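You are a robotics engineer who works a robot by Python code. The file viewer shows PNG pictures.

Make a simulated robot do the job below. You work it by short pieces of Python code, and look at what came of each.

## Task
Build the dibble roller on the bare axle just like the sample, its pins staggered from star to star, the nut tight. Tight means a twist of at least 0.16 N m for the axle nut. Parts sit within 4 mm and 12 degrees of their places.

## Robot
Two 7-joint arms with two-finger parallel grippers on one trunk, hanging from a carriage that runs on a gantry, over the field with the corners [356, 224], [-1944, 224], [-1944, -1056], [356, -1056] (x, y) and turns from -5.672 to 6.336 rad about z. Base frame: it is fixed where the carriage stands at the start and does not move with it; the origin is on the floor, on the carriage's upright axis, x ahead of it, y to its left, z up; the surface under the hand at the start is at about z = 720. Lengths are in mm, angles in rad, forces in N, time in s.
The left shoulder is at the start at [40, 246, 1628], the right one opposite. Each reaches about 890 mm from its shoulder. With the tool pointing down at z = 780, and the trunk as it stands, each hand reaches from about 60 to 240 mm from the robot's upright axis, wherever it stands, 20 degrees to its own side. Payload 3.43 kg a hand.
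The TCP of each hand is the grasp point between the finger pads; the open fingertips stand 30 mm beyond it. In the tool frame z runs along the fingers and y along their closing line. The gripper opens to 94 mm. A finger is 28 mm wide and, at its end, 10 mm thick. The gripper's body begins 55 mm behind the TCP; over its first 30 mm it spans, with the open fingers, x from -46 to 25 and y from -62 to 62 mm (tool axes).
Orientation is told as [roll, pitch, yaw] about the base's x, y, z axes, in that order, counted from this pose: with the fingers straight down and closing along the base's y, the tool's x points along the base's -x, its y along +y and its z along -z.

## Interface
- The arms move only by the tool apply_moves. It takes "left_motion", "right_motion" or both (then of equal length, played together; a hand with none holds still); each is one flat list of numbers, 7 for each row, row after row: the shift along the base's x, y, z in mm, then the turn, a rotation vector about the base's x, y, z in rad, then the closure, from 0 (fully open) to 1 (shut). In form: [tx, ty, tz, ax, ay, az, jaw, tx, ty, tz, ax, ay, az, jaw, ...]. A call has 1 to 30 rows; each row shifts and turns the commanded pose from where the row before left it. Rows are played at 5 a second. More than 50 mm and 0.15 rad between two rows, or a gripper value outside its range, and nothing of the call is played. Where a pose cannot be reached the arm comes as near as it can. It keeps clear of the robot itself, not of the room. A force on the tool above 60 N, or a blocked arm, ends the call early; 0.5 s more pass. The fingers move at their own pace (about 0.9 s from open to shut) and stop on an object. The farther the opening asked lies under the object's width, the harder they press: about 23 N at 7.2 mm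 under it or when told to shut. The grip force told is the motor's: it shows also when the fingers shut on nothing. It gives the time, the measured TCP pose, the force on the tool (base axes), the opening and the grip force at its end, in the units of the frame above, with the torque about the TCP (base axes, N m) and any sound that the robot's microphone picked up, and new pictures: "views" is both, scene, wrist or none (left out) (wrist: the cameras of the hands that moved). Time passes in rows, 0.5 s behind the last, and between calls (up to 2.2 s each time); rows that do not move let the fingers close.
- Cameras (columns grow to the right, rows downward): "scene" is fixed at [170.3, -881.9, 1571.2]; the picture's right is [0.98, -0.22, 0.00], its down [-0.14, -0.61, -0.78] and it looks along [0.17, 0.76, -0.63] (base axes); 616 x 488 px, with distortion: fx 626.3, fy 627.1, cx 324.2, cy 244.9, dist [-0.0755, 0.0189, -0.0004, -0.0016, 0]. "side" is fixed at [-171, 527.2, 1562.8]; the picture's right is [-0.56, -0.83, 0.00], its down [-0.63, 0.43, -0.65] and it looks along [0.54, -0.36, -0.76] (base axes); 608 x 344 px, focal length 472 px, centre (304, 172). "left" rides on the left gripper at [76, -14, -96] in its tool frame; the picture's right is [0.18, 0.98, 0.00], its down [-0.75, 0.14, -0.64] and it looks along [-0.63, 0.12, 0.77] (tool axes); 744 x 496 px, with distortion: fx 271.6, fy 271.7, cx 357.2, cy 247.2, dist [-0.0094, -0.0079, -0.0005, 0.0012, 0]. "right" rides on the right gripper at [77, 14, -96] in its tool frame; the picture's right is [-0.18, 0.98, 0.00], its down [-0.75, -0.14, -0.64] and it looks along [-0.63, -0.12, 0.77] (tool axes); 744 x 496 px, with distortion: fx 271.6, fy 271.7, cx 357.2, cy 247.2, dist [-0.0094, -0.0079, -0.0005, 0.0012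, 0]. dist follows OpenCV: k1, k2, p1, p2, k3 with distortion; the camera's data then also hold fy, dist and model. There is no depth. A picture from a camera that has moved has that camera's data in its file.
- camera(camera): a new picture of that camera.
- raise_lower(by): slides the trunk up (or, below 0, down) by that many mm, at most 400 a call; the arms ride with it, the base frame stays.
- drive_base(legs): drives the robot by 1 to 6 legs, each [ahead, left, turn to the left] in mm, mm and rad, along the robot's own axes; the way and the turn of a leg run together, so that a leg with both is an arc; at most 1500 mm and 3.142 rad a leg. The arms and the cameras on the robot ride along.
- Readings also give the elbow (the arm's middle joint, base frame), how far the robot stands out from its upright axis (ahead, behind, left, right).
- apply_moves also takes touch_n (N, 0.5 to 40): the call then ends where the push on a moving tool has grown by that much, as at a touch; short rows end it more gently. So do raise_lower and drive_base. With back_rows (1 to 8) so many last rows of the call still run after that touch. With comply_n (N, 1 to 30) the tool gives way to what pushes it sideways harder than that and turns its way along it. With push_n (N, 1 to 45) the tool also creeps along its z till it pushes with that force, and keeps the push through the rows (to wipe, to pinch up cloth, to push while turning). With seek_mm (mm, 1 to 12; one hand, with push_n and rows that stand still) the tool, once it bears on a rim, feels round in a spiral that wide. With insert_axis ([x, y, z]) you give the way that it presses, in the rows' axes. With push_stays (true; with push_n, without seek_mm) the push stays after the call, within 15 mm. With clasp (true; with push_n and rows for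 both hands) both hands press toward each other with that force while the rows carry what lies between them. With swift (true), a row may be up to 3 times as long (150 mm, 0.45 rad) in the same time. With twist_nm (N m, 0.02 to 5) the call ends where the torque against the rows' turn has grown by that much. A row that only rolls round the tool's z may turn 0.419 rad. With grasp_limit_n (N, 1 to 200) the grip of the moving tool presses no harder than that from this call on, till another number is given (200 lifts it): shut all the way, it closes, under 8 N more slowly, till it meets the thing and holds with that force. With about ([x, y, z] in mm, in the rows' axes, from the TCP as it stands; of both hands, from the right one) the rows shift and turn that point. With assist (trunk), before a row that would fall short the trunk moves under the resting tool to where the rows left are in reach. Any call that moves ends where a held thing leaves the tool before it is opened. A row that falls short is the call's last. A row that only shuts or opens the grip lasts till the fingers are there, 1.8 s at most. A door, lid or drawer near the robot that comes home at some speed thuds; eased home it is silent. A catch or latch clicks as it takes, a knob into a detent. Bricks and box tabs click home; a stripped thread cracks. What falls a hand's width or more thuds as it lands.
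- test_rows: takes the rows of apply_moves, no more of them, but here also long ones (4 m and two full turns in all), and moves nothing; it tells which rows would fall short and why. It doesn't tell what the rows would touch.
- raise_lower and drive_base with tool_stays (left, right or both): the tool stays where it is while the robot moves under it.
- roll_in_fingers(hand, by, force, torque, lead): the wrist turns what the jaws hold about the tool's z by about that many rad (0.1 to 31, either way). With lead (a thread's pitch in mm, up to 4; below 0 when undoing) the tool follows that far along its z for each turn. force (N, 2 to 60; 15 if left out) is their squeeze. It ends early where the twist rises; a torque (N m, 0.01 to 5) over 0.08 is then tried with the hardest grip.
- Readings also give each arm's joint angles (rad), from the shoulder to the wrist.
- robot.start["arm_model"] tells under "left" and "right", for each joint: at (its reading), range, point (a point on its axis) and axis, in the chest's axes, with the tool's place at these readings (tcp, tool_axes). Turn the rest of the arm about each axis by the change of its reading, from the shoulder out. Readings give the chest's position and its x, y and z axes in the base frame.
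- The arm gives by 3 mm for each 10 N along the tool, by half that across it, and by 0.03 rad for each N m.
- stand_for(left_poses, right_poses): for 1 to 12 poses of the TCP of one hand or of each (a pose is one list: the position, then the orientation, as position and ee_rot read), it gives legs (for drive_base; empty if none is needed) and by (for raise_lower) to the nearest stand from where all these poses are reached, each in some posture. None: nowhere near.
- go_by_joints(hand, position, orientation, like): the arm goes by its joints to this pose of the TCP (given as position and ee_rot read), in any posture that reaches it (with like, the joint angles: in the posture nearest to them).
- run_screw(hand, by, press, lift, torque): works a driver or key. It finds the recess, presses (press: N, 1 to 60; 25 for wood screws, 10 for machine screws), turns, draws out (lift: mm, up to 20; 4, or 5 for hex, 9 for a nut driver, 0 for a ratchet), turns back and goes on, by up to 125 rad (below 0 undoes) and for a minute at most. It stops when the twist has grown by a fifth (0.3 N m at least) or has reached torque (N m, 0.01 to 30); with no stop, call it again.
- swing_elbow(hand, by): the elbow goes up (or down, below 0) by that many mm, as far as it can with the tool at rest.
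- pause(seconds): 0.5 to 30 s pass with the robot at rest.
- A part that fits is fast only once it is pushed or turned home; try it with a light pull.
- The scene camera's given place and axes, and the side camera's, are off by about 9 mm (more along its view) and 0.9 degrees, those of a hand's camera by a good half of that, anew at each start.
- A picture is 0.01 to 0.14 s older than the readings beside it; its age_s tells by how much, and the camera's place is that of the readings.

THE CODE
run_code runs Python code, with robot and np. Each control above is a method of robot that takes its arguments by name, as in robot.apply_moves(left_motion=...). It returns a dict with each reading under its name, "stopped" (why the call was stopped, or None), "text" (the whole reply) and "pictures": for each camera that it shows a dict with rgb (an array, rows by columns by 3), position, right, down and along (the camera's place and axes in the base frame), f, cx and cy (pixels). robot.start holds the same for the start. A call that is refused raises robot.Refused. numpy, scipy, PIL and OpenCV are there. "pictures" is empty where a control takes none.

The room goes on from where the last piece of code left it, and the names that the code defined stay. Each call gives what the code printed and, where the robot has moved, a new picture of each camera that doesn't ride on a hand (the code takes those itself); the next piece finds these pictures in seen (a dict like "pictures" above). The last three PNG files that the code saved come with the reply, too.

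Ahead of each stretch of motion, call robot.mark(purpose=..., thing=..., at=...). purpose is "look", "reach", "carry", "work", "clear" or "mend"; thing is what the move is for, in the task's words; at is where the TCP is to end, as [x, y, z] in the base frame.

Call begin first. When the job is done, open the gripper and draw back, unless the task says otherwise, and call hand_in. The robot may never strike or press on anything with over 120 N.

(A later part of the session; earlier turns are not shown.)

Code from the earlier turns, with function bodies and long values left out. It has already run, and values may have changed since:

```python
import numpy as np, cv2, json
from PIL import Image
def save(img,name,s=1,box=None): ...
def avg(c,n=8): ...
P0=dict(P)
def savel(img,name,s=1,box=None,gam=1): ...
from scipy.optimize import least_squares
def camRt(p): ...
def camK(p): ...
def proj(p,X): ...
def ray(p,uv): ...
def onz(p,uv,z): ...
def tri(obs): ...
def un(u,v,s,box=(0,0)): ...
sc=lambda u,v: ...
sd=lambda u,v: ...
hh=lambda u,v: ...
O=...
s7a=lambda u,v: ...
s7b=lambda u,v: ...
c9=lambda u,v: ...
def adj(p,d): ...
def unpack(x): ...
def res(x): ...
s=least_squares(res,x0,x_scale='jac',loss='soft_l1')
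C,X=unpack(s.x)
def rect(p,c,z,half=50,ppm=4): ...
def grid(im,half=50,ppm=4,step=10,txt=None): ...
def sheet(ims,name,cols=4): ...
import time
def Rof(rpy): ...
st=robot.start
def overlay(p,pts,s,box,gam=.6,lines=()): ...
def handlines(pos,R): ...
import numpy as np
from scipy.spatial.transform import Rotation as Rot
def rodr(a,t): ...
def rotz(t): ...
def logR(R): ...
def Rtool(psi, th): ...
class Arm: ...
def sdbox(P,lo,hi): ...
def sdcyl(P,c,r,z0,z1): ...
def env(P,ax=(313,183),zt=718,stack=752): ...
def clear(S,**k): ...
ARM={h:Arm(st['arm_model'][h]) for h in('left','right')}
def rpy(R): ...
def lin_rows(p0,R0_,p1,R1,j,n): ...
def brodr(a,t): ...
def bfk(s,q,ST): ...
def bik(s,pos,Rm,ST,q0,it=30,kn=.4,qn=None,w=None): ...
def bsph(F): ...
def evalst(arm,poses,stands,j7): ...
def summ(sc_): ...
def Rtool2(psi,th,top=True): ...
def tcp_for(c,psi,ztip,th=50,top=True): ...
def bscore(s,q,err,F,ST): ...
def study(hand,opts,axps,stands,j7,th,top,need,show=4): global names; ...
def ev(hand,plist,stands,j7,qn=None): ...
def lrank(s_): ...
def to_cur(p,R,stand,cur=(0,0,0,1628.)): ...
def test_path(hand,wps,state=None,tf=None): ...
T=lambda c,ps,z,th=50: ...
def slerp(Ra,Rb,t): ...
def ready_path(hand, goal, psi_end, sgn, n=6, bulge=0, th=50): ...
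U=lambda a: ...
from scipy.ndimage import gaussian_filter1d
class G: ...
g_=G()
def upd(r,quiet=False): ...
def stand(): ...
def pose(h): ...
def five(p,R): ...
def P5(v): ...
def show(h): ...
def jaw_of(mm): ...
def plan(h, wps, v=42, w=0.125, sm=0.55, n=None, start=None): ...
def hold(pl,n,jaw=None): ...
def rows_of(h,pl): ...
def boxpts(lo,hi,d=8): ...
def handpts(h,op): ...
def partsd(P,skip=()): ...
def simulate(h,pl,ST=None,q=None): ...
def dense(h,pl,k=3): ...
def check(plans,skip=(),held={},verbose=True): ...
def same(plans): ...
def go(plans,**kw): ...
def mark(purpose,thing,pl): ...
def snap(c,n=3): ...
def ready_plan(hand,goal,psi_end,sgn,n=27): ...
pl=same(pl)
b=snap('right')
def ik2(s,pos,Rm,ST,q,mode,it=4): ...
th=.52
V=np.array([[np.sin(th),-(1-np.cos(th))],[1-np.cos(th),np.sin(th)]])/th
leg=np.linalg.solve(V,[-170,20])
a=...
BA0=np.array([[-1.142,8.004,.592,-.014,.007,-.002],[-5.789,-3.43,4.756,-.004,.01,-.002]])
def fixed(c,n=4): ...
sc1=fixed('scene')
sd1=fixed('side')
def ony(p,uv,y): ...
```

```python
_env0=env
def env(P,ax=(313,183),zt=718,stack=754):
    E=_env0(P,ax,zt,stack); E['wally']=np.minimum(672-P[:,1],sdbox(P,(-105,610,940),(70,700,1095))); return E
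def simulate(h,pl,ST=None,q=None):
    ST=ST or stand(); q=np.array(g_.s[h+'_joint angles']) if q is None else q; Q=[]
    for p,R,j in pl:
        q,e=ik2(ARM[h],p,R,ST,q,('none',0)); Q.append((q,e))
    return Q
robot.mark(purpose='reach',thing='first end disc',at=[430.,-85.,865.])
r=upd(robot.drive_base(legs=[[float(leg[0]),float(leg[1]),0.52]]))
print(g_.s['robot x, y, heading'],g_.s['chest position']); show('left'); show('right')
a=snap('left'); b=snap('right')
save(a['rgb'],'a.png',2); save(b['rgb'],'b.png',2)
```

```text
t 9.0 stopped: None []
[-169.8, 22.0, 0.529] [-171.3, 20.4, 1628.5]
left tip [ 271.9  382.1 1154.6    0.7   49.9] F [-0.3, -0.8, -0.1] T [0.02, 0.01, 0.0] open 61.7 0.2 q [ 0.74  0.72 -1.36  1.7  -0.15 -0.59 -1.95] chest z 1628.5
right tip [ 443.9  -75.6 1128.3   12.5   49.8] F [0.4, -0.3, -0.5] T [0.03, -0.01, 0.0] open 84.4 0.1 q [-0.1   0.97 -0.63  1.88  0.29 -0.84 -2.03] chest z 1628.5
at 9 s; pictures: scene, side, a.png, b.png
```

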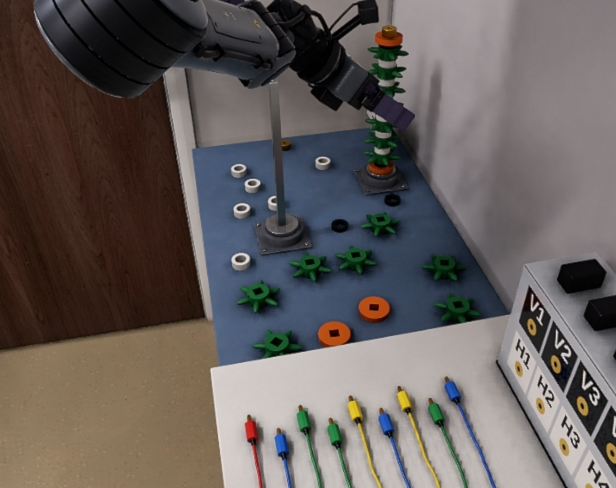

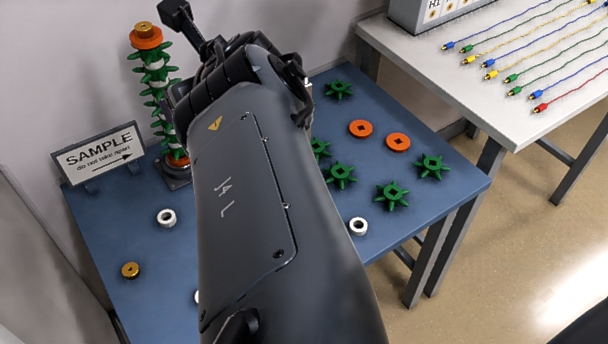

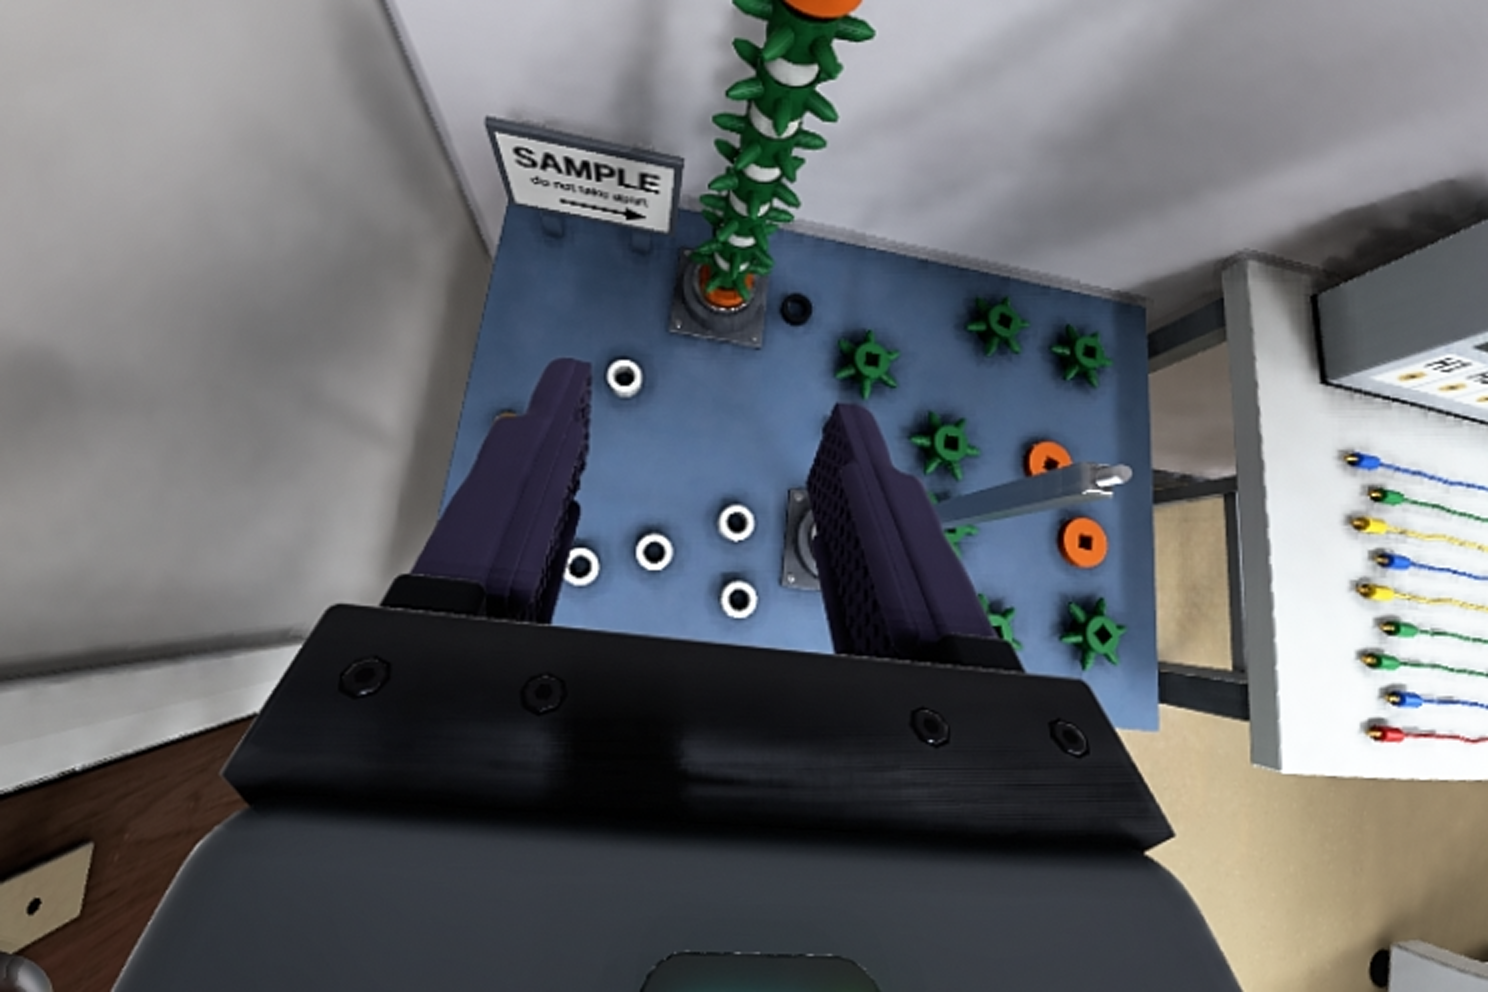

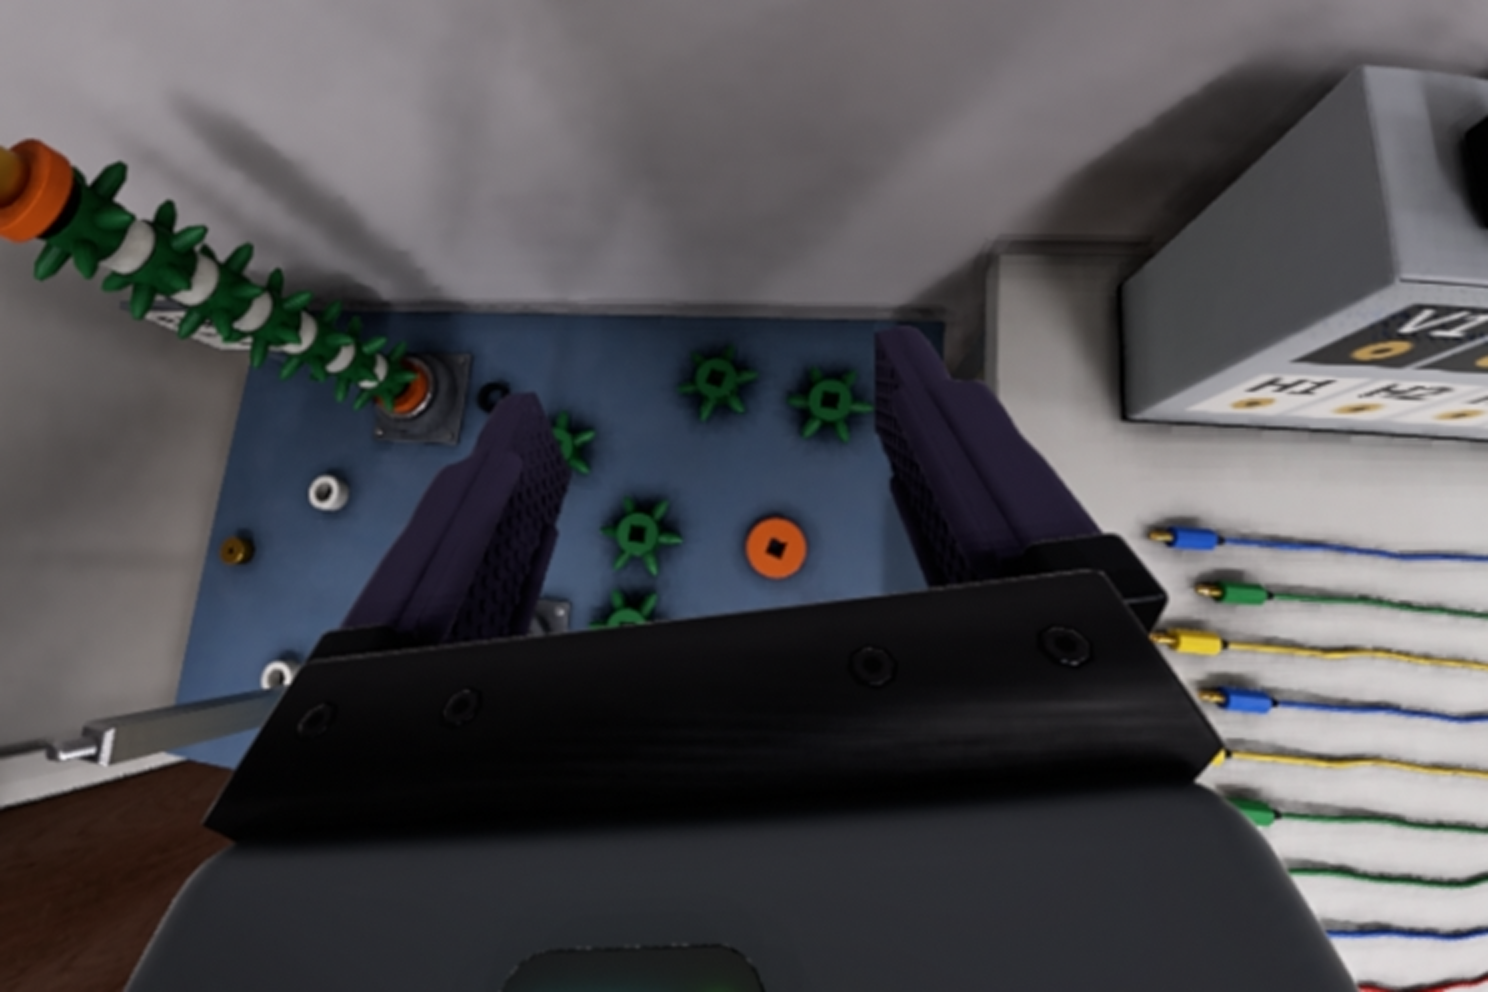

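```python
r=upd(robot.raise_lower(by=-295))
print(g_.s['robot x, y, heading'],g_.s['chest position']); show('left'); show('right')
a=snap('left'); b=snap('right')
save(a['rgb'],'a.png',2); save(b['rgb'],'b.png',2)
for p in g_.pics:
    R,t=camRt(p); h=p['cam']; s_=p['state']; pp,RR=np.array(s_[h+'_position']),Rof(s_[h+'_ee_rot']); print(h,RR.T@(t-pp),np.degrees(logR(R@RR@(camRt(P0[h])[0]@Rof(st[h+'_ee_rot'])).T)))
```

```text
t 13.1 stopped: None []
[-170.2, 22.0, 0.529] [-171.3, 21.0, 1333.1]
left tip [272.3 381.1 859.3   0.7  49.9] F [-1.0, -1.0, -0.5] T [0.01, -0.01, 0.02] open 61.7 0.1 q [ 0.74  0.72 -1.36  1.7  -0.15 -0.59 -1.96] chest z 1333.1
right tip [442.2 -74.1 833.9  12.5  49.8] F [-0.6, 0.0, -0.1] T [-0.03, 0.0, 0.03] open 84.4 0.0 q [-0.1   0.97 -0.63  1.88  0.29 -0.84 -2.03] chest z 1333.1
left [ 75.92 -13.83 -95.39] [0. 0. 0.]
right [ 77.01  14.82 -94.22] [0. 0. 0.]
left [ 75.7  -15.02 -96.49] [ 0.12 -0.07  0.17]
right [ 75.53  13.59 -95.64] [-0.01  0.19  0.12]
left [ 76.81 -13.6  -95.57] [-0.03 -0.13 -0.09]
right [ 75.47  13.15 -96.97] [0.   0.   0.03]
left [ 76.87 -14.36 -97.33] [ 0.05 -0.2   0.  ]
right [ 76.31  15.19 -97.06] [-0.05 -0.03 -0.07]
at 13 s; pictures: scene, side, a.png, b.png
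```

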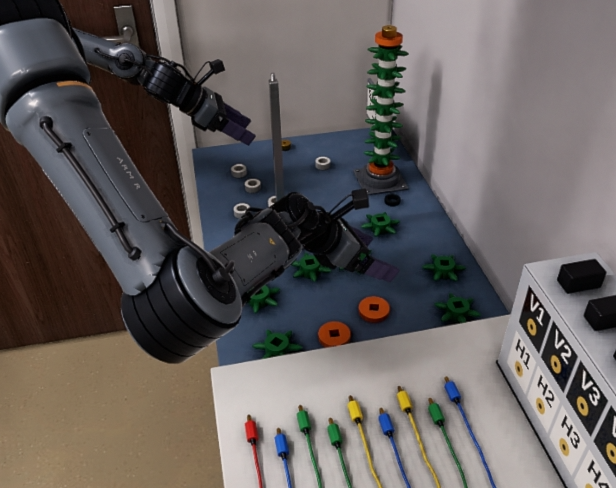

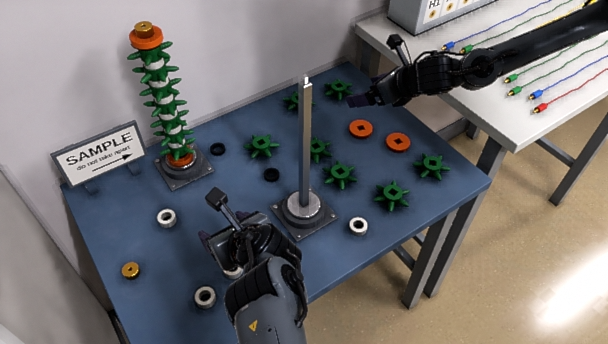

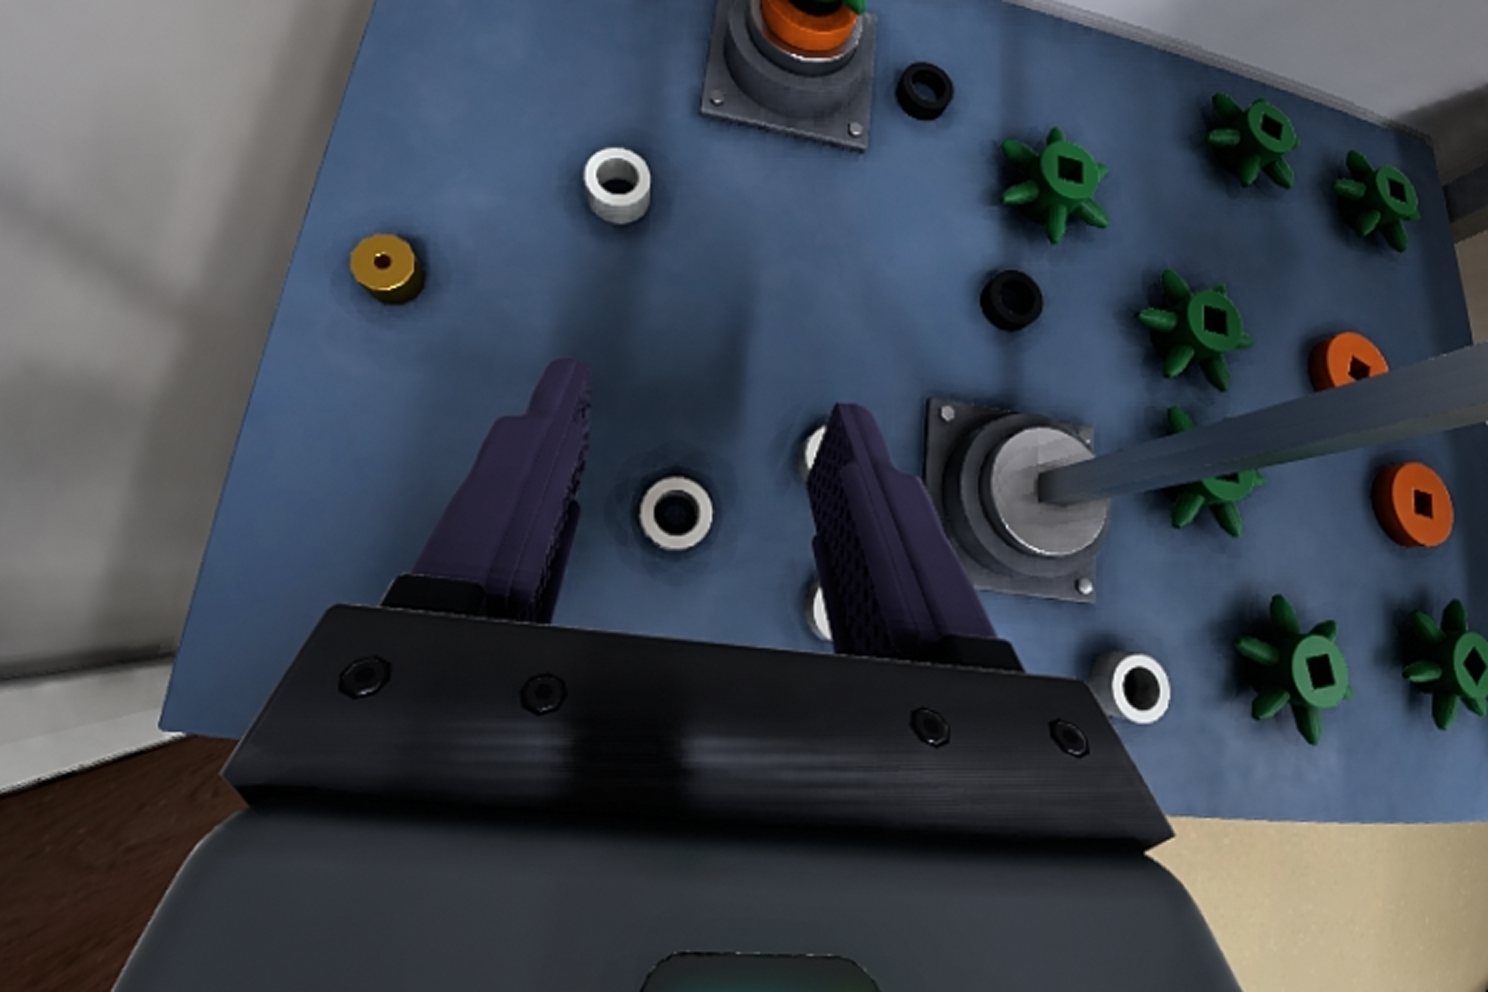

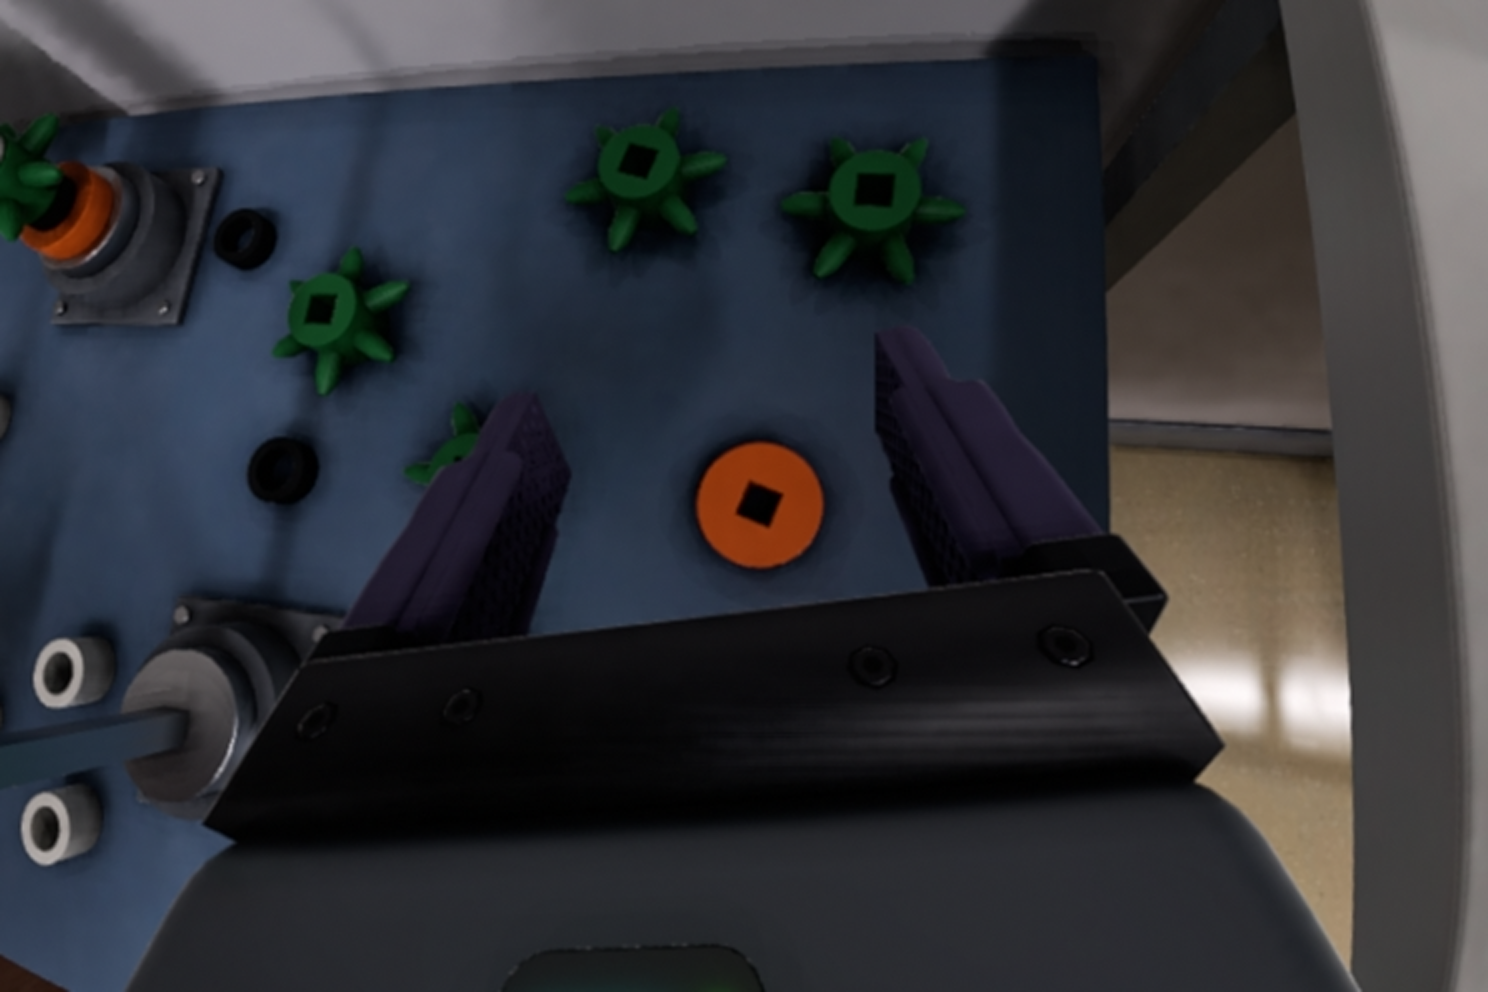

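```python
print([ (g_.pics[i+2]['position']-g_.pics[i]['position']).round(2) for i in(4,5)],[np.degrees(logR(camRt(g_.pics[i+2])[0]@camRt(g_.pics[i])[0].T)) for i in(4,5)])
src4='''
from scipy.ndimage import map_coordinates
def lum(p,kind):
    im=p['rgb'].astype(np.float32)
    return im[...,1] if kind=='S' else im[...,0] if kind in 'DN' else im.mean(2)
def samp(L,p,W):
    uv=proj(p,W.reshape(-1,3)); return map_coordinates(L,[uv[:,1],uv[:,0]],order=3,mode='nearest',prefilter=True).reshape(W.shape[:-1])
def outline(shape,size,ang,n=48):
    if shape=='c':
        a=np.linspace(0,2*np.pi,n,endpoint=False); N=np.c_[np.cos(a),np.sin(a)]; return N*size/2,N
    Pp=[];N=[]
    for k in range(4):
        nn=U(ang+90*k); t=U(ang+90*k+90)
        for s in np.linspace(-.32,.32,n//4)*size: Pp.append(nn*size/2+t*s); N.append(nn)
    return np.array(Pp),np.array(N)
def fitedge(p,kind,c,z,shape,size,ang=0,sign=1,rng=(3.5,2.2,1.6),L=None,fixsize=False,mask=None):
    L=lum(p,kind) if L is None else L; c=np.array(c[:2],float)
    for R_ in rng:
        Pp,N=outline(shape,size,ang); s=np.linspace(-R_,R_,41)
        W=np.concatenate([c+Pp[:,None]+N[:,None]*s[None,:,None],np.full((len(Pp),41,1),z)],2)
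        gr=np.gradient(gaussian_filter1d(samp(L,p,W),1.5,axis=1),axis=1)*sign
        i=gr.argmax(1); m=gr.max(1); gw=np.maximum(gr-.5*m[:,None],0)*(np.abs(np.arange(41)[None]-i[:,None])<12); d=(gw*s).sum(1)/(gw.sum(1)+1e-9)
        ok=(m>.3*np.percentile(m,70))&(i>0)&(i<40)
        if mask is not None: ok&=mask(N)
        if ok.sum()<8: return None
        A=np.c_[N,np.full(len(N),.5*(not fixsize)),np.radians(1)*(Pp[:,0]*N[:,1]-Pp[:,1]*N[:,0])]; w=ok*1.
        for _ in range(8):
            x=np.linalg.solve((A.T*w)@A+1e-4*np.eye(4),(A.T*w)@d); e=d-A@x; w=ok/(1+(e/.25)**2)
        c=c+x[:2]; size+=x[2]; ang+=x[3]
    return dict(c=c,size=size,ang=ang,rms=float(np.median(np.abs(e[ok]))),n=int((np.abs(e[ok])<.4).sum()),E=c+Pp+N*e[:,None],ok=ok)
'''
open('vis.py','w').write(src4); exec(src4)
ANG=dict(S1=0,S2=88,S3=90,S4=15,S5=45,S6=-15,S7=89,D1=-17,D2=-3)
MOUNT={h:np.zeros(6) for h in('left','right')}
def cal(p,m=None,d=None):
    m=MOUNT[p['cam']] if m is None else m
    R,t=camRt(p); q=dict(p); R2=Rot.from_rotvec(m[3:]).as_matrix()@R; t2=t+R.T@m[:3]
    q['right'],q['down'],q['along']=R2; q['position']=t2
    return q if d is None else adj(q,d)
for h in MOUNT:
    R,t=camRt(P0[h]); R2,t2=camRt(C[h]); MOUNT[h]=np.r_[R@(t2-t),logR(R2@R.T)]
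print(MOUNT)
def coarse(p,k,c,z,R_=9):
    im=rect(p,c,z,34,2); L=lum(dict(rgb=im),k[0]); g=(np.arange(136)+.5)/2-34; xx,yy=np.meshgrid(g,-g); rr=np.hypot(xx,yy)
    ri,ro={'S':(9,20),'D':(9,27),'W':(11.5,17.5),'K':(11.5,17.5),'N':(3.5,14)}[k[0]]
    Tm=((rr>ri)&(rr<ro)).astype(np.float32)[68-2*int(ro+2):68+2*int(ro+2),68-2*int(ro+2):68+2*int(ro+2)]
    if k[0]=='K': Tm=-(rr<18).astype(np.float32)[28:108,28:108]
    M=cv2.matchTemplate(L.astype(np.float32),Tm,cv2.TM_CCOEFF_NORMED); j,i=np.unravel_index(M.argmax(),M.shape); o=(M.shape[0]-1)/2
    return np.array(c[:2])+[(i-o)/2,-(j-o)/2],M.max()
def meas(p,k,c=None,z=None,ang=None):
    c=X[k] if c is None else c; z=X[k][2] if z is None else z
    uv=proj(p,[*c[:2],z])[0]
    if not(12<uv[0]<p['rgb'].shape[1]-12 and 12<uv[1]<p['rgb'].shape[0]-12): return None
    c2,q=coarse(p,k,c,z)
    if q<.55: return None
    if k[0] in'SD': f=fitedge(p,k[0],c2,z,'s',17.5,ANG[k] if ang is None else ang)
    elif k[0]=='W': f=fitedge(p,'W',c2,z,'c',23.5)
    elif k[0]=='N': f=fitedge(p,'N',c2,z,'c',30,sign=-1,L=p['rgb'][...,0].astype(np.float32)-p['rgb'][...,2])
    else: return None
    if f: f['q']=q; f['uv']=proj(p,[*f['c'],z])[0]
    return f
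OBS=[]; views=[('scene',C['scene']),('side',C['side'])]+[(i,cal(p)) for i,p in enumerate(g_.pics)]
for vi,p in views:
    o=[]
    for k in g_.loose:
        f=meas(p,k)
        if f and f['n']>=30 and f['q']>.6: OBS.append((vi,k,f['uv'],f)); o.append('%s(%.1f,%.1f s%.1f a%.0f n%d)'%(k,*(f['c']-X[k][:2]),f['size'],f['ang'],f['n']))
    print(vi,' '.join(o))
```

```text
[array([  -0.9,   -0.5, -294.1]), array([  -0.8,   -0.4, -293.7])] [array([0.08, 0.  , 0.06]), array([-0.06, -0.03, -0.09])]
{'left': array([ 1.06, -1.47,  0.86, -0.01, -0.  , -0.01]), 'right': array([-0.98,  2.82,  2.18,  0.  ,  0.  ,  0.  ])}
scene S1(-0.2,0.1 s16.6 a-1 n43) S2(-0.1,-0.4 s16.6 a90 n38) S3(-0.2,-0.6 s17.0 a92 n33) S4(-0.2,-0.3 s16.9 a13 n47) S5(-0.0,-0.1 s16.7 a43 n48) S6(0.3,-0.9 s17.3 a-18 n42) S7(-0.5,0.1 s16.9 a89 n43) D1(-0.1,-0.1 s17.5 a-20 n39) D2(-0.1,-0.6 s16.6 a-6 n46) W1(-0.7,0.2 s22.6 a0 n43) W2(-1.1,-0.4 s22.3 a-0 n36) W5(-1.0,0.4 s22.3 a-0 n41) W6(0.1,1.4 s22.2 a-0 n42)
side S1(-0.6,0.4 s16.4 a-0 n46) S3(-0.1,0.4 s16.0 a91 n47) S4(0.1,0.5 s16.0 a13 n43) S5(0.4,1.1 s16.4 a43 n30) S7(-1.3,3.3 s14.5 a84 n30) D1(-0.4,0.7 s15.7 a-18 n40) D2(0.2,0.7 s15.7 a-4 n43) W1(-0.2,0.9 s21.7 a0 n40) W2(-1.0,0.3 s22.0 a-0 n42) W3(-0.0,0.6 s22.2 a0 n40) W4(-0.8,1.1 s22.3 a0 n42) W5(-0.7,0.8 s22.2 a0 n42) W6(-0.4,1.5 s22.4 a0 n38) N(-1.7,0.7 s32.4 a-0 n32)
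0 S1(0.4,-0.6 s17.4 a0 n38) S2(0.8,-0.6 s17.4 a88 n48) S6(1.4,-0.5 s17.4 a-16 n45) S7(0.2,-0.2 s17.6 a87 n34) D1(0.5,-0.9 s17.3 a-16 n48) W6(1.0,0.9 s23.0 a0 n40) N(-0.0,-0.0 s31.8 a0 n35)
1 S1(0.7,0.1 s16.6 a1 n45) S2(0.4,-0.3 s16.9 a88 n48) S6(1.8,-0.4 s16.5 a-15 n44) S7(0.5,-0.4 s16.5 a86 n41) D1(0.2,-0.6 s16.6 a-17 n48)
2 S1(3.4,1.2 s17.0 a-1 n45) S6(4.4,1.6 s17.5 a-17 n37)
3 W6(-1.7,16.7 s22.0 a0 n41)
4 S1(4.8,2.1 s16.0 a0 n35) S2(4.6,2.1 s17.5 a90 n38) S5(4.9,3.1 s16.9 a43 n48) S6(5.8,1.8 s17.2 a-16 n32) S7(4.8,2.4 s17.1 a86 n31) D2(4.6,2.6 s17.5 a-2 n31) W2(3.0,2.4 s22.2 a-0 n47) W3(4.2,2.6 s22.5 a0 n35) W4(3.0,3.2 s22.3 a-0 n43) W5(3.3,2.6 s22.3 a-0 n36) W6(4.5,4.4 s22.8 a-0 n36)
5 S2(-3.6,5.8 s16.4 a86 n42) S6(-2.0,6.0 s16.9 a-16 n43) S7(-3.0,6.3 s16.8 a82 n41) D1(-3.5,5.4 s16.3 a-18 n43) W6(-4.5,9.3 s21.8 a0 n39)
6 S2(3.4,-1.0 s17.1 a88 n39) S4(2.2,-0.7 s17.7 a14 n48) S6(5.3,-1.4 s17.1 a-17 n46) S7(4.3,-2.1 s16.8 a88 n37) D2(3.4,-1.9 s17.2 a-7 n43) W1(1.7,0.9 s23.5 a0 n47) W4(1.2,1.5 s23.6 a-0 n48) W6(2.7,2.5 s23.5 a-0 n48) N(1.3,1.6 s31.8 a-0 n45)
7 S1(-1.0,6.6 s16.9 a-2 n46) S6(0.8,4.6 s17.0 a-16 n48) S7(-0.4,3.6 s17.3 a86 n45) D1(-1.9,3.6 s17.0 a-18 n48) W2(-6.1,8.7 s23.2 a-0 n48) W3(-3.8,8.7 s23.1 a-0 n48)
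at 13 s; pictures: none, as the robot has not moved
```

```python
NOM={}
for h in('left','right'):
    Ts=[];Rs=[]
    for p in g_.pics:
        if p['cam']!=h: continue
        R,t=camRt(p); pp,RR=np.array(p['state'][h+'_position']),Rof(p['state'][h+'_ee_rot']); Ts.append(RR.T@(t-pp)); Rs.append(R@RR)
    NOM[h]=(Rot.from_matrix(np.array(Rs)).mean().as_matrix(),np.mean(Ts,0))
def fuse(p):
    # mean of the two noisy statements of the hand's pose
    h=p['cam']; Rc,tc=NOM[h]; R,t=camRt(p); Ra=Rc.T@R; Ra=Ra.T; pa=t-Ra@tc
    pb,Rb=np.array(p['state'][h+'_position']),Rof(p['state'][h+'_ee_rot']); return (pa+pb)/2,slerp(Ra,Rb,.5)
def camat(p,pos,R,m=None):
    h=p['cam']; Rc,tc=NOM[h]; m=MOUNT[h] if m is None else m; q=dict(p)
    q['right'],q['down'],q['along']=Rot.from_rotvec(m[3:]).as_matrix()@Rc@R.T; q['position']=pos+R@(tc+Rc.T@m[:3]); q['tool']=(pos,R); return q
def cal(p,m=None,d=None):
    pos,R=fuse(p)
    if d is not None: pos=pos+d[:3]; R=Rot.from_rotvec(d[3:]).as_matrix()@R
    return camat(p,pos,R,m)
OB=[(vi,k,uv,.25 if isinstance(vi,int) else .3) for vi,k,uv,f in OBS]
for k in ['K1','K2','B1','B2','B3','B4','B5','B6','AB']:
    for c,uv in O[k].items(): OB.append(({'left':0,'right':1}.get(c,c),k,np.array(uv),.7))
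man=[(6,'B4',716,97),(6,'B5',855,129),(6,'B2',1084,586),(6,'B7',947,412),(7,'B4',61,309),(7,'B5',164,310),(7,'B6',199,177),(7,'B7',182,613),(7,'B3',319,634),
 (4,'B4',678,325),(4,'B5',755,339),(4,'B1',791,579),(6,'K1',1015,294),(6,'K2',926,85),(7,'K1',279,469),(7,'K2',241,237),(4,'K2',796,309),(6,'AB',1051,490),
 (4,'T',1126,471),(5,'T',53,751)]
for vi,k,u,v in man: OB.append((vi,k,np.array(hh(u,v)),.8))
OB.append(('side','B7',np.array(s7a(112,1030)),.7)); OB.append(('side','T',np.array(s7a(322,122)),.8)); OB.append(('scene','T',np.array([272.5,75.]),1.))
X['B7']=np.array([357.,227,724]); X['T']=np.array([313.,183,1093])
def bundle(OB,extra=None):
    keys=sorted(set(o[1] for o in OB)); groups=sorted(set(k[0] for k in keys)); vis=sorted(set(o[0] for o in OB if isinstance(o[0],int))); nv=len(vis)
    by={}
    for o in OB: by.setdefault(o[0],[]).append(o)
    def unpack(x):
        M={'left':x[12:18],'right':x[18:24]}; V={'scene':adj(P0['scene'],x[:6]),'side':adj(P0['side'],x[6:12])}
        for j,i in enumerate(vis): V[i]=cal(g_.pics[i],M[g_.pics[i]['cam']],x[24+6*j:30+6*j])
        o=24+6*nv; zs=dict(zip(groups,x[o:o+len(groups)])); xy=x[o+len(groups):].reshape(-1,2)
        return M,V,{k:np.r_[xy[i],zs[k[0]]] for i,k in enumerate(keys)}
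    def res(x):
        M,V,Xn=unpack(x); r=[]
        for vi,os_ in by.items():
            r.append(((proj(V[vi],[Xn[o[1]] for o in os_])-[o[2] for o in os_])/np.array([o[3] for o in os_])[:,None]).ravel())
        r.append(x[:24]/np.r_[[6]*3,[.01]*3,[6]*3,[.01]*3,[3.3]*3,[.0055]*3,[3.3]*3,[.0055]*3])
        r.append(x[24:24+6*nv]/np.tile([.45]*3+[.001]*3,nv))
        if extra: r.append(extra(M,V,Xn))
        return np.concatenate(r)
    x0=np.r_[BA0.ravel(),MOUNT['left'],MOUNT['right'],np.zeros(6*nv),[np.mean([X[k][2] for k in keys if k[0]==g]) for g in groups],np.array([X[k][:2] for k in keys]).ravel()]
    s=least_squares(res,x0,x_scale='jac',loss='soft_l1',max_nfev=30); M,V,Xn=unpack(s.x); sg=np.sqrt(np.diag(np.linalg.inv(s.jac.T@s.jac)))
    print('mount',{h:np.r_[M[h][:3],np.degrees(M[h][3:])] for h in M},'sig',sg[12:15],sg[18:21],'zsig',dict(zip(groups,sg[24+6*nv:].round(1))))
    print('pose d',s.x[24:24+6*nv].reshape(-1,6)[:,:3].round(1).tolist())
    print('bad',[(o[0],o[1],(proj(V[o[0]],Xn[o[1]])[0]-o[2]).round(1)) for o in OB if np.linalg.norm(proj(V[o[0]],Xn[o[1]])[0]-o[2])>3*o[3]])
    return M,V,Xn
t0=time.time(); M,V,Xn=bundle(OB); print(time.time()-t0)
for k in Xn: print(k,Xn[k].round(1),end='; ')
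def fingerlines(p):
    pos,R=p['tool']; o=p['state'][p['cam']+'_opening']/2
    return [np.array([[14,s*o,-20],[14,s*o,30],[-14,s*o,30],[-14,s*o,-20]])@R.T+pos for s in(1,-1)]+[np.array([[14,s*o,30],[14,s*(o+10),30],[14,s*(o+10),5]])@R.T+pos for s in(1,-1)]
for i,n in((6,'a.png'),(7,'b.png')): Image.fromarray(overlay(V[i],[],6,(230,150,500,330),.45,fingerlines(V[i]))).save(n)
```

```text
mount {'left': array([ 1.34, -1.65, -0.49, -0.2 , -0.3 , -0.41]), 'right': array([ 1.83,  1.39,  3.58,  0.01,  0.01, -0.04])} sig [0.75 0.95 2.09] [0.65 0.93 2.18] zsig {'A': np.float64(2.4), 'B': np.float64(2.1), 'D': np.float64(2.1), 'K': np.float64(2.2), 'N': np.float64(2.2), 'S': np.float64(2.1), 'T': np.float64(2.1), 'W': np.float64(2.1)}
pose d [[-0.2, 0.1, -0.5], [0.5, -0.2, 0.1], [-0.5, 0.1, -0.0], [-0.1, -0.0, -0.1], [0.0, -0.3, -0.1], [0.1, -0.3, -0.0], [-0.1, 0.7, 0.2], [0.3, 0.2, 0.3]]
bad []
9.18431830406189
AB [313.7 183.3 754.9]; B1 [267.6 227.5 726.9]; B2 [267.9 138.  726.9]; B3 [358.2 140.3 726.9]; B4 [537.7 389.1 726.9]; B5 [537.  298.1 726.9]; B6 [629.1 300.2 726.9]; B7 [359.2 228.8 726.9]; D1 [443.  -79.5 731.8]; D2 [ 354.9 -126.1  731.8]; K1 [442.6 186.2 727.7]; K2 [584.9 252.  727.7]; N [384.  547.5 735.2]; S1 [528.4 161.7 745.8]; S2 [444.4  59.7 745.8]; S3 [348.8  58.7 745.8]; S4 [235.3  -1.8 745.8]; S5 [ 248.7 -135.5  745.8]; S6 [611.7  -4.7 745.8]; S7 [ 593.2 -122.1  745.8]; T [ 314.1  182.8 1095.6]; W1 [215.  110.8 736.4]; W2 [238.6 284.4 736.4]; W3 [319.2 296.  736.4]; W4 [276.2 379.  736.4]; W5 [251.6 451.6 736.4]; W6 [461.4 438.  736.4];
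at 13 s; pictures: a.png, b.png
```

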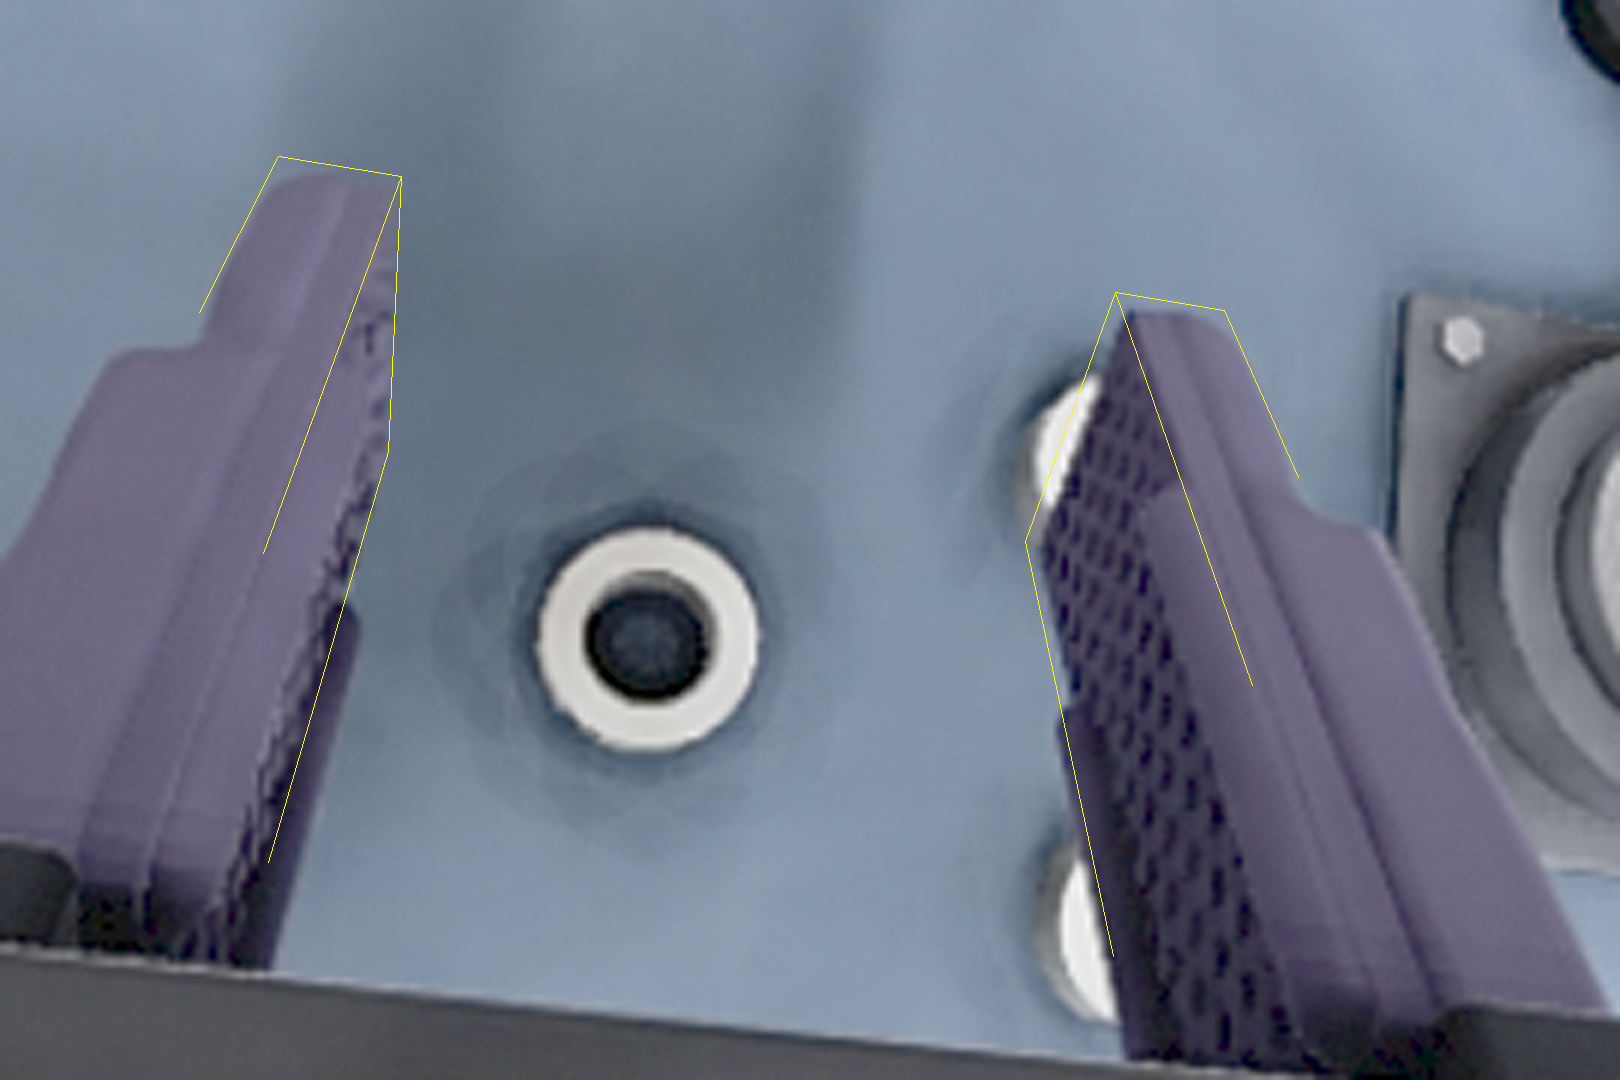

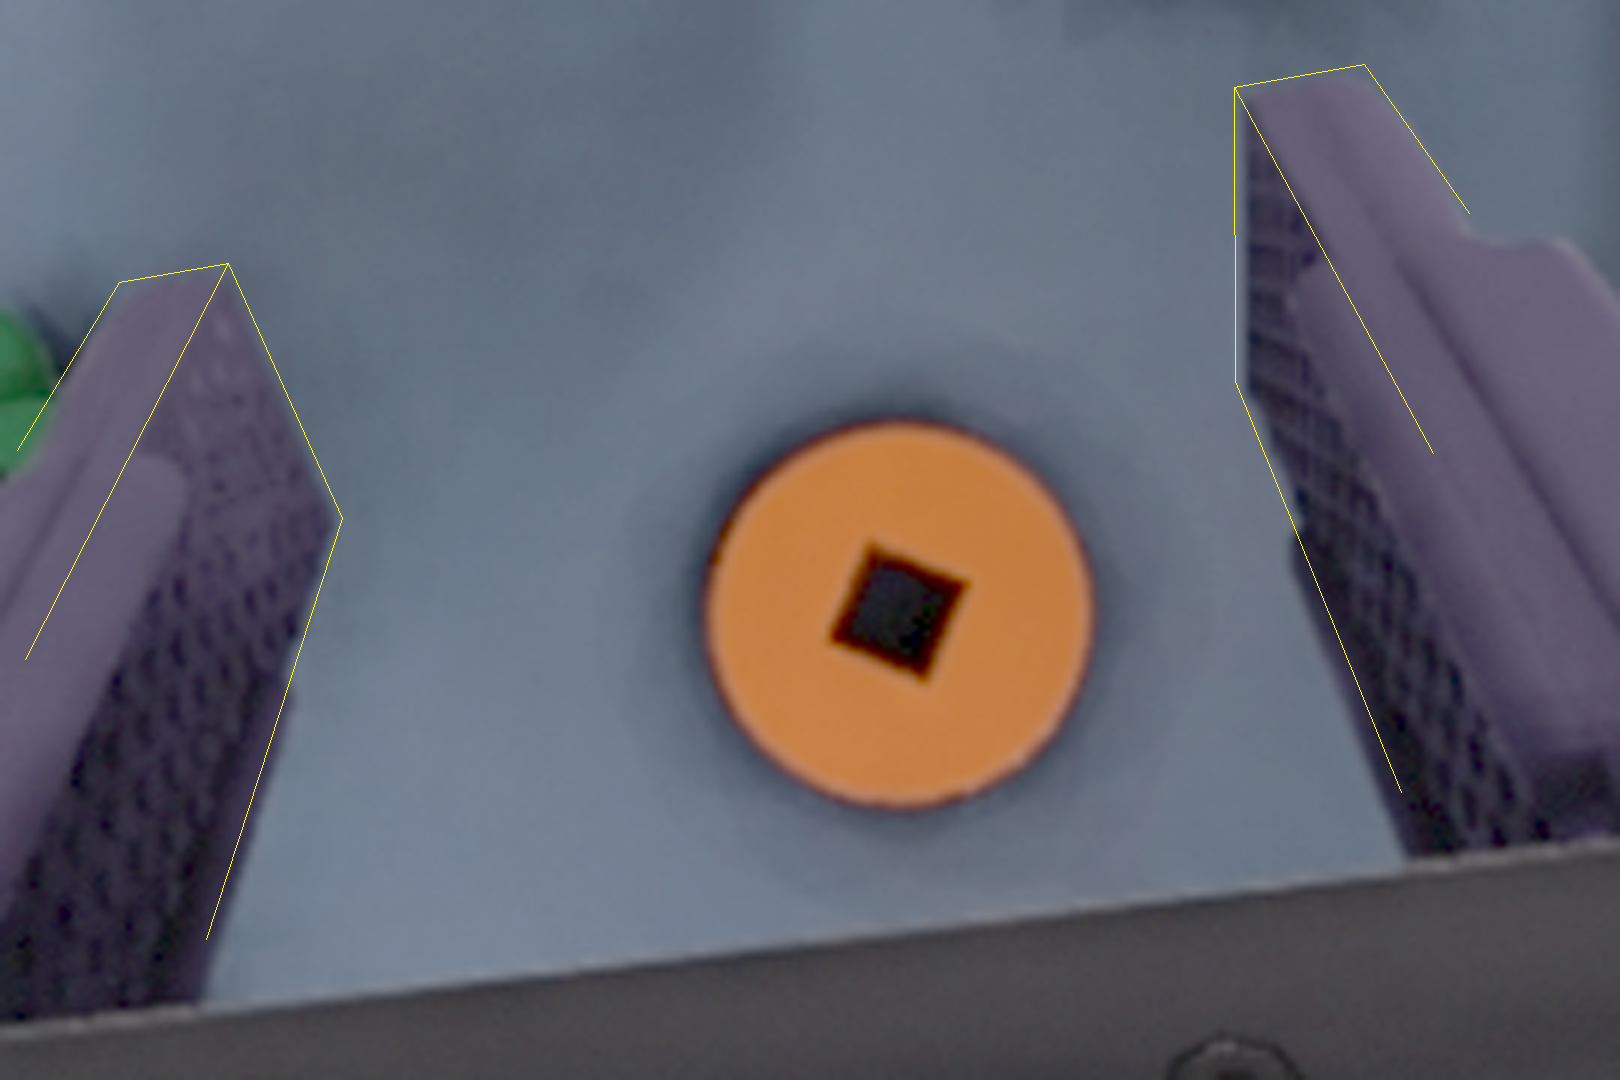

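```python
MOUNT.update(M); X.update(Xn); C['scene']=V['scene']; C['side']=V['side']; BA0=np.array([np.r_[V[c]['position']-P0[c]['position'],-logR(camRt(P0[c])[0].T@camRt(V[c])[0])] for c in('scene','side')])
AX=np.array([314.,183.]); g_.zt=720; g_.stack=755; g_.top=1097
HT=dict(S=26.2,D=12.2,W=16.8,K=8.,N=15.7)
src5='''
def mpose(h): return np.array(g_.s[h+'_position'],float),Rof(g_.s[h+'_ee_rot'])
def pose(h): return g_.est[h][0].copy(),g_.est[h][1].copy()
def kf(h,p,R,var=.36):
    e=g_.est[h]; k=e[2]/(e[2]+var); g_.est[h]=[e[0]+k*(p-e[0]),slerp(e[1],R,k),e[2]*(1-k)]
def campose(p):
    Rc,tc=NOM[p['cam']]; R,t=camRt(p); Ra=R.T@Rc; return t-Ra@tc,Ra
def go(plans,**kw):
    plans=same(plans); rw={h:rows_of(h,p) for h,p in plans.items()}; old={h:pose(h) for h in plans}
    r=robot.apply_moves(**{h+'_motion':rw[h] for h in plans},**kw); upd(r)
    for h,p in plans.items():
        g_.jaw[h]=p[-1][2]; d=np.linalg.norm(p[-1][0]-old[h][0]); m=mpose(h)
        g_.chain[h]=g_.chain[h]+p[-1][0]-old[h][0]
        if r['stopped'] or np.linalg.norm(m[0]-p[-1][0])>3 or 'push_n' in kw or 'comply_n' in kw: g_.est[h]=[m[0],m[1],.36]; g_.chain[h]=m[0]
        else: g_.est[h]=[p[-1][0],p[-1][1],g_.est[h][2]+.02+min(.1,(d*.001)**2)]; kf(h,*m)
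        g_.fresh[h]=True; show(h); print('   reading-target',(m[0]-p[-1][0]).round(1),np.degrees(logR(m[1]@p[-1][1].T)).round(2),'reading-chain',(m[0]-g_.chain[h]).round(1))
    return r
def snap(c,n=3):
    p=avg(c,n); p['state']=dict(g_.s); p['cam']=c; g_.pics.append(p)
    if g_.fresh[c]: kf(c,*campose(p)); g_.fresh[c]=False
    q=camat(p,*pose(c)); q['idx']=len(g_.pics)-1; return q
def reset_est():
    for h in('left','right'): g_.est[h]=[*mpose(h),.36]; g_.chain[h]=mpose(h)[0]; g_.fresh[h]=True
'''
open('mot2.py','w').write(src5); exec(src5)
g_.est={};g_.chain={};g_.fresh={}
for h,i in(('left',6),('right',7)): g_.est[h]=[*V[i]['tool'],.1]; g_.chain[h]=V[i]['tool'][0]; g_.fresh[h]=False
ANG.update(S1=-.5,S2=88,S3=91,S4=13.5,S5=43,S6=-16.3,S7=86.5,D1=-17.5,D2=-5)
f=meas(V[7],'D1'); print(f['c'],f['ang'],f['size'])
print(fitedge(V[7],'D',f['c'],X['D1'][2],'c',58,sign=-1)['size'])
pl={'right':plan('right',[[*f['c'],780,12.5,50,78],[*f['c'],722.3,12.5,50,76]],v=38)}
ok,res,aa=check(pl,skip=['D1'])
if ok:
    mark('reach','first end disc',pl['right']); go(pl); b=snap('right'); Image.fromarray(overlay(b,[],5,(220,130,520,330),.6,fingerlines(b))).save('a.png')
    f2=meas(b,'D1'); print(f2['c'],f2['ang'],f2['size'])
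```

```text
[443.02 -79.53] -17.91248389351843 16.733451378683096
58.185178229212035
right 5 rows; near: {'arm-white': (26, 4), 'body-table': (34, 4), 'fing-table': (2, 4), 'body-parts': (22, 4), 'fing-parts': (34, 4)} q_end [-0.03  0.77 -0.75  1.5   0.39 -0.59 -2.1 ]
arm-arm 362 | every row is in reach
t 14.5 stopped: None ["right joints allow a turn about the tool's z of: [3.665, -2.094]"]
right tip [439.5 -79.7 720.9  12.5  49.8] F [-0.8, -0.4, 0.1] T [-0.02, 0.03, 0.02] open 77.0 0.0 q [-0.02  0.77 -0.77  1.5   0.4  -0.6  -2.1 ] chest z 1333.1
   reading-target [-3.5 -0.1 -1.4] [ 0.    0.16 -0.05] reading-chain [0. 0. 0.]
[442.04 -80.15] -18.02183541007106 16.99300477816443
at 15 s; pictures: scene, side, a.png
```

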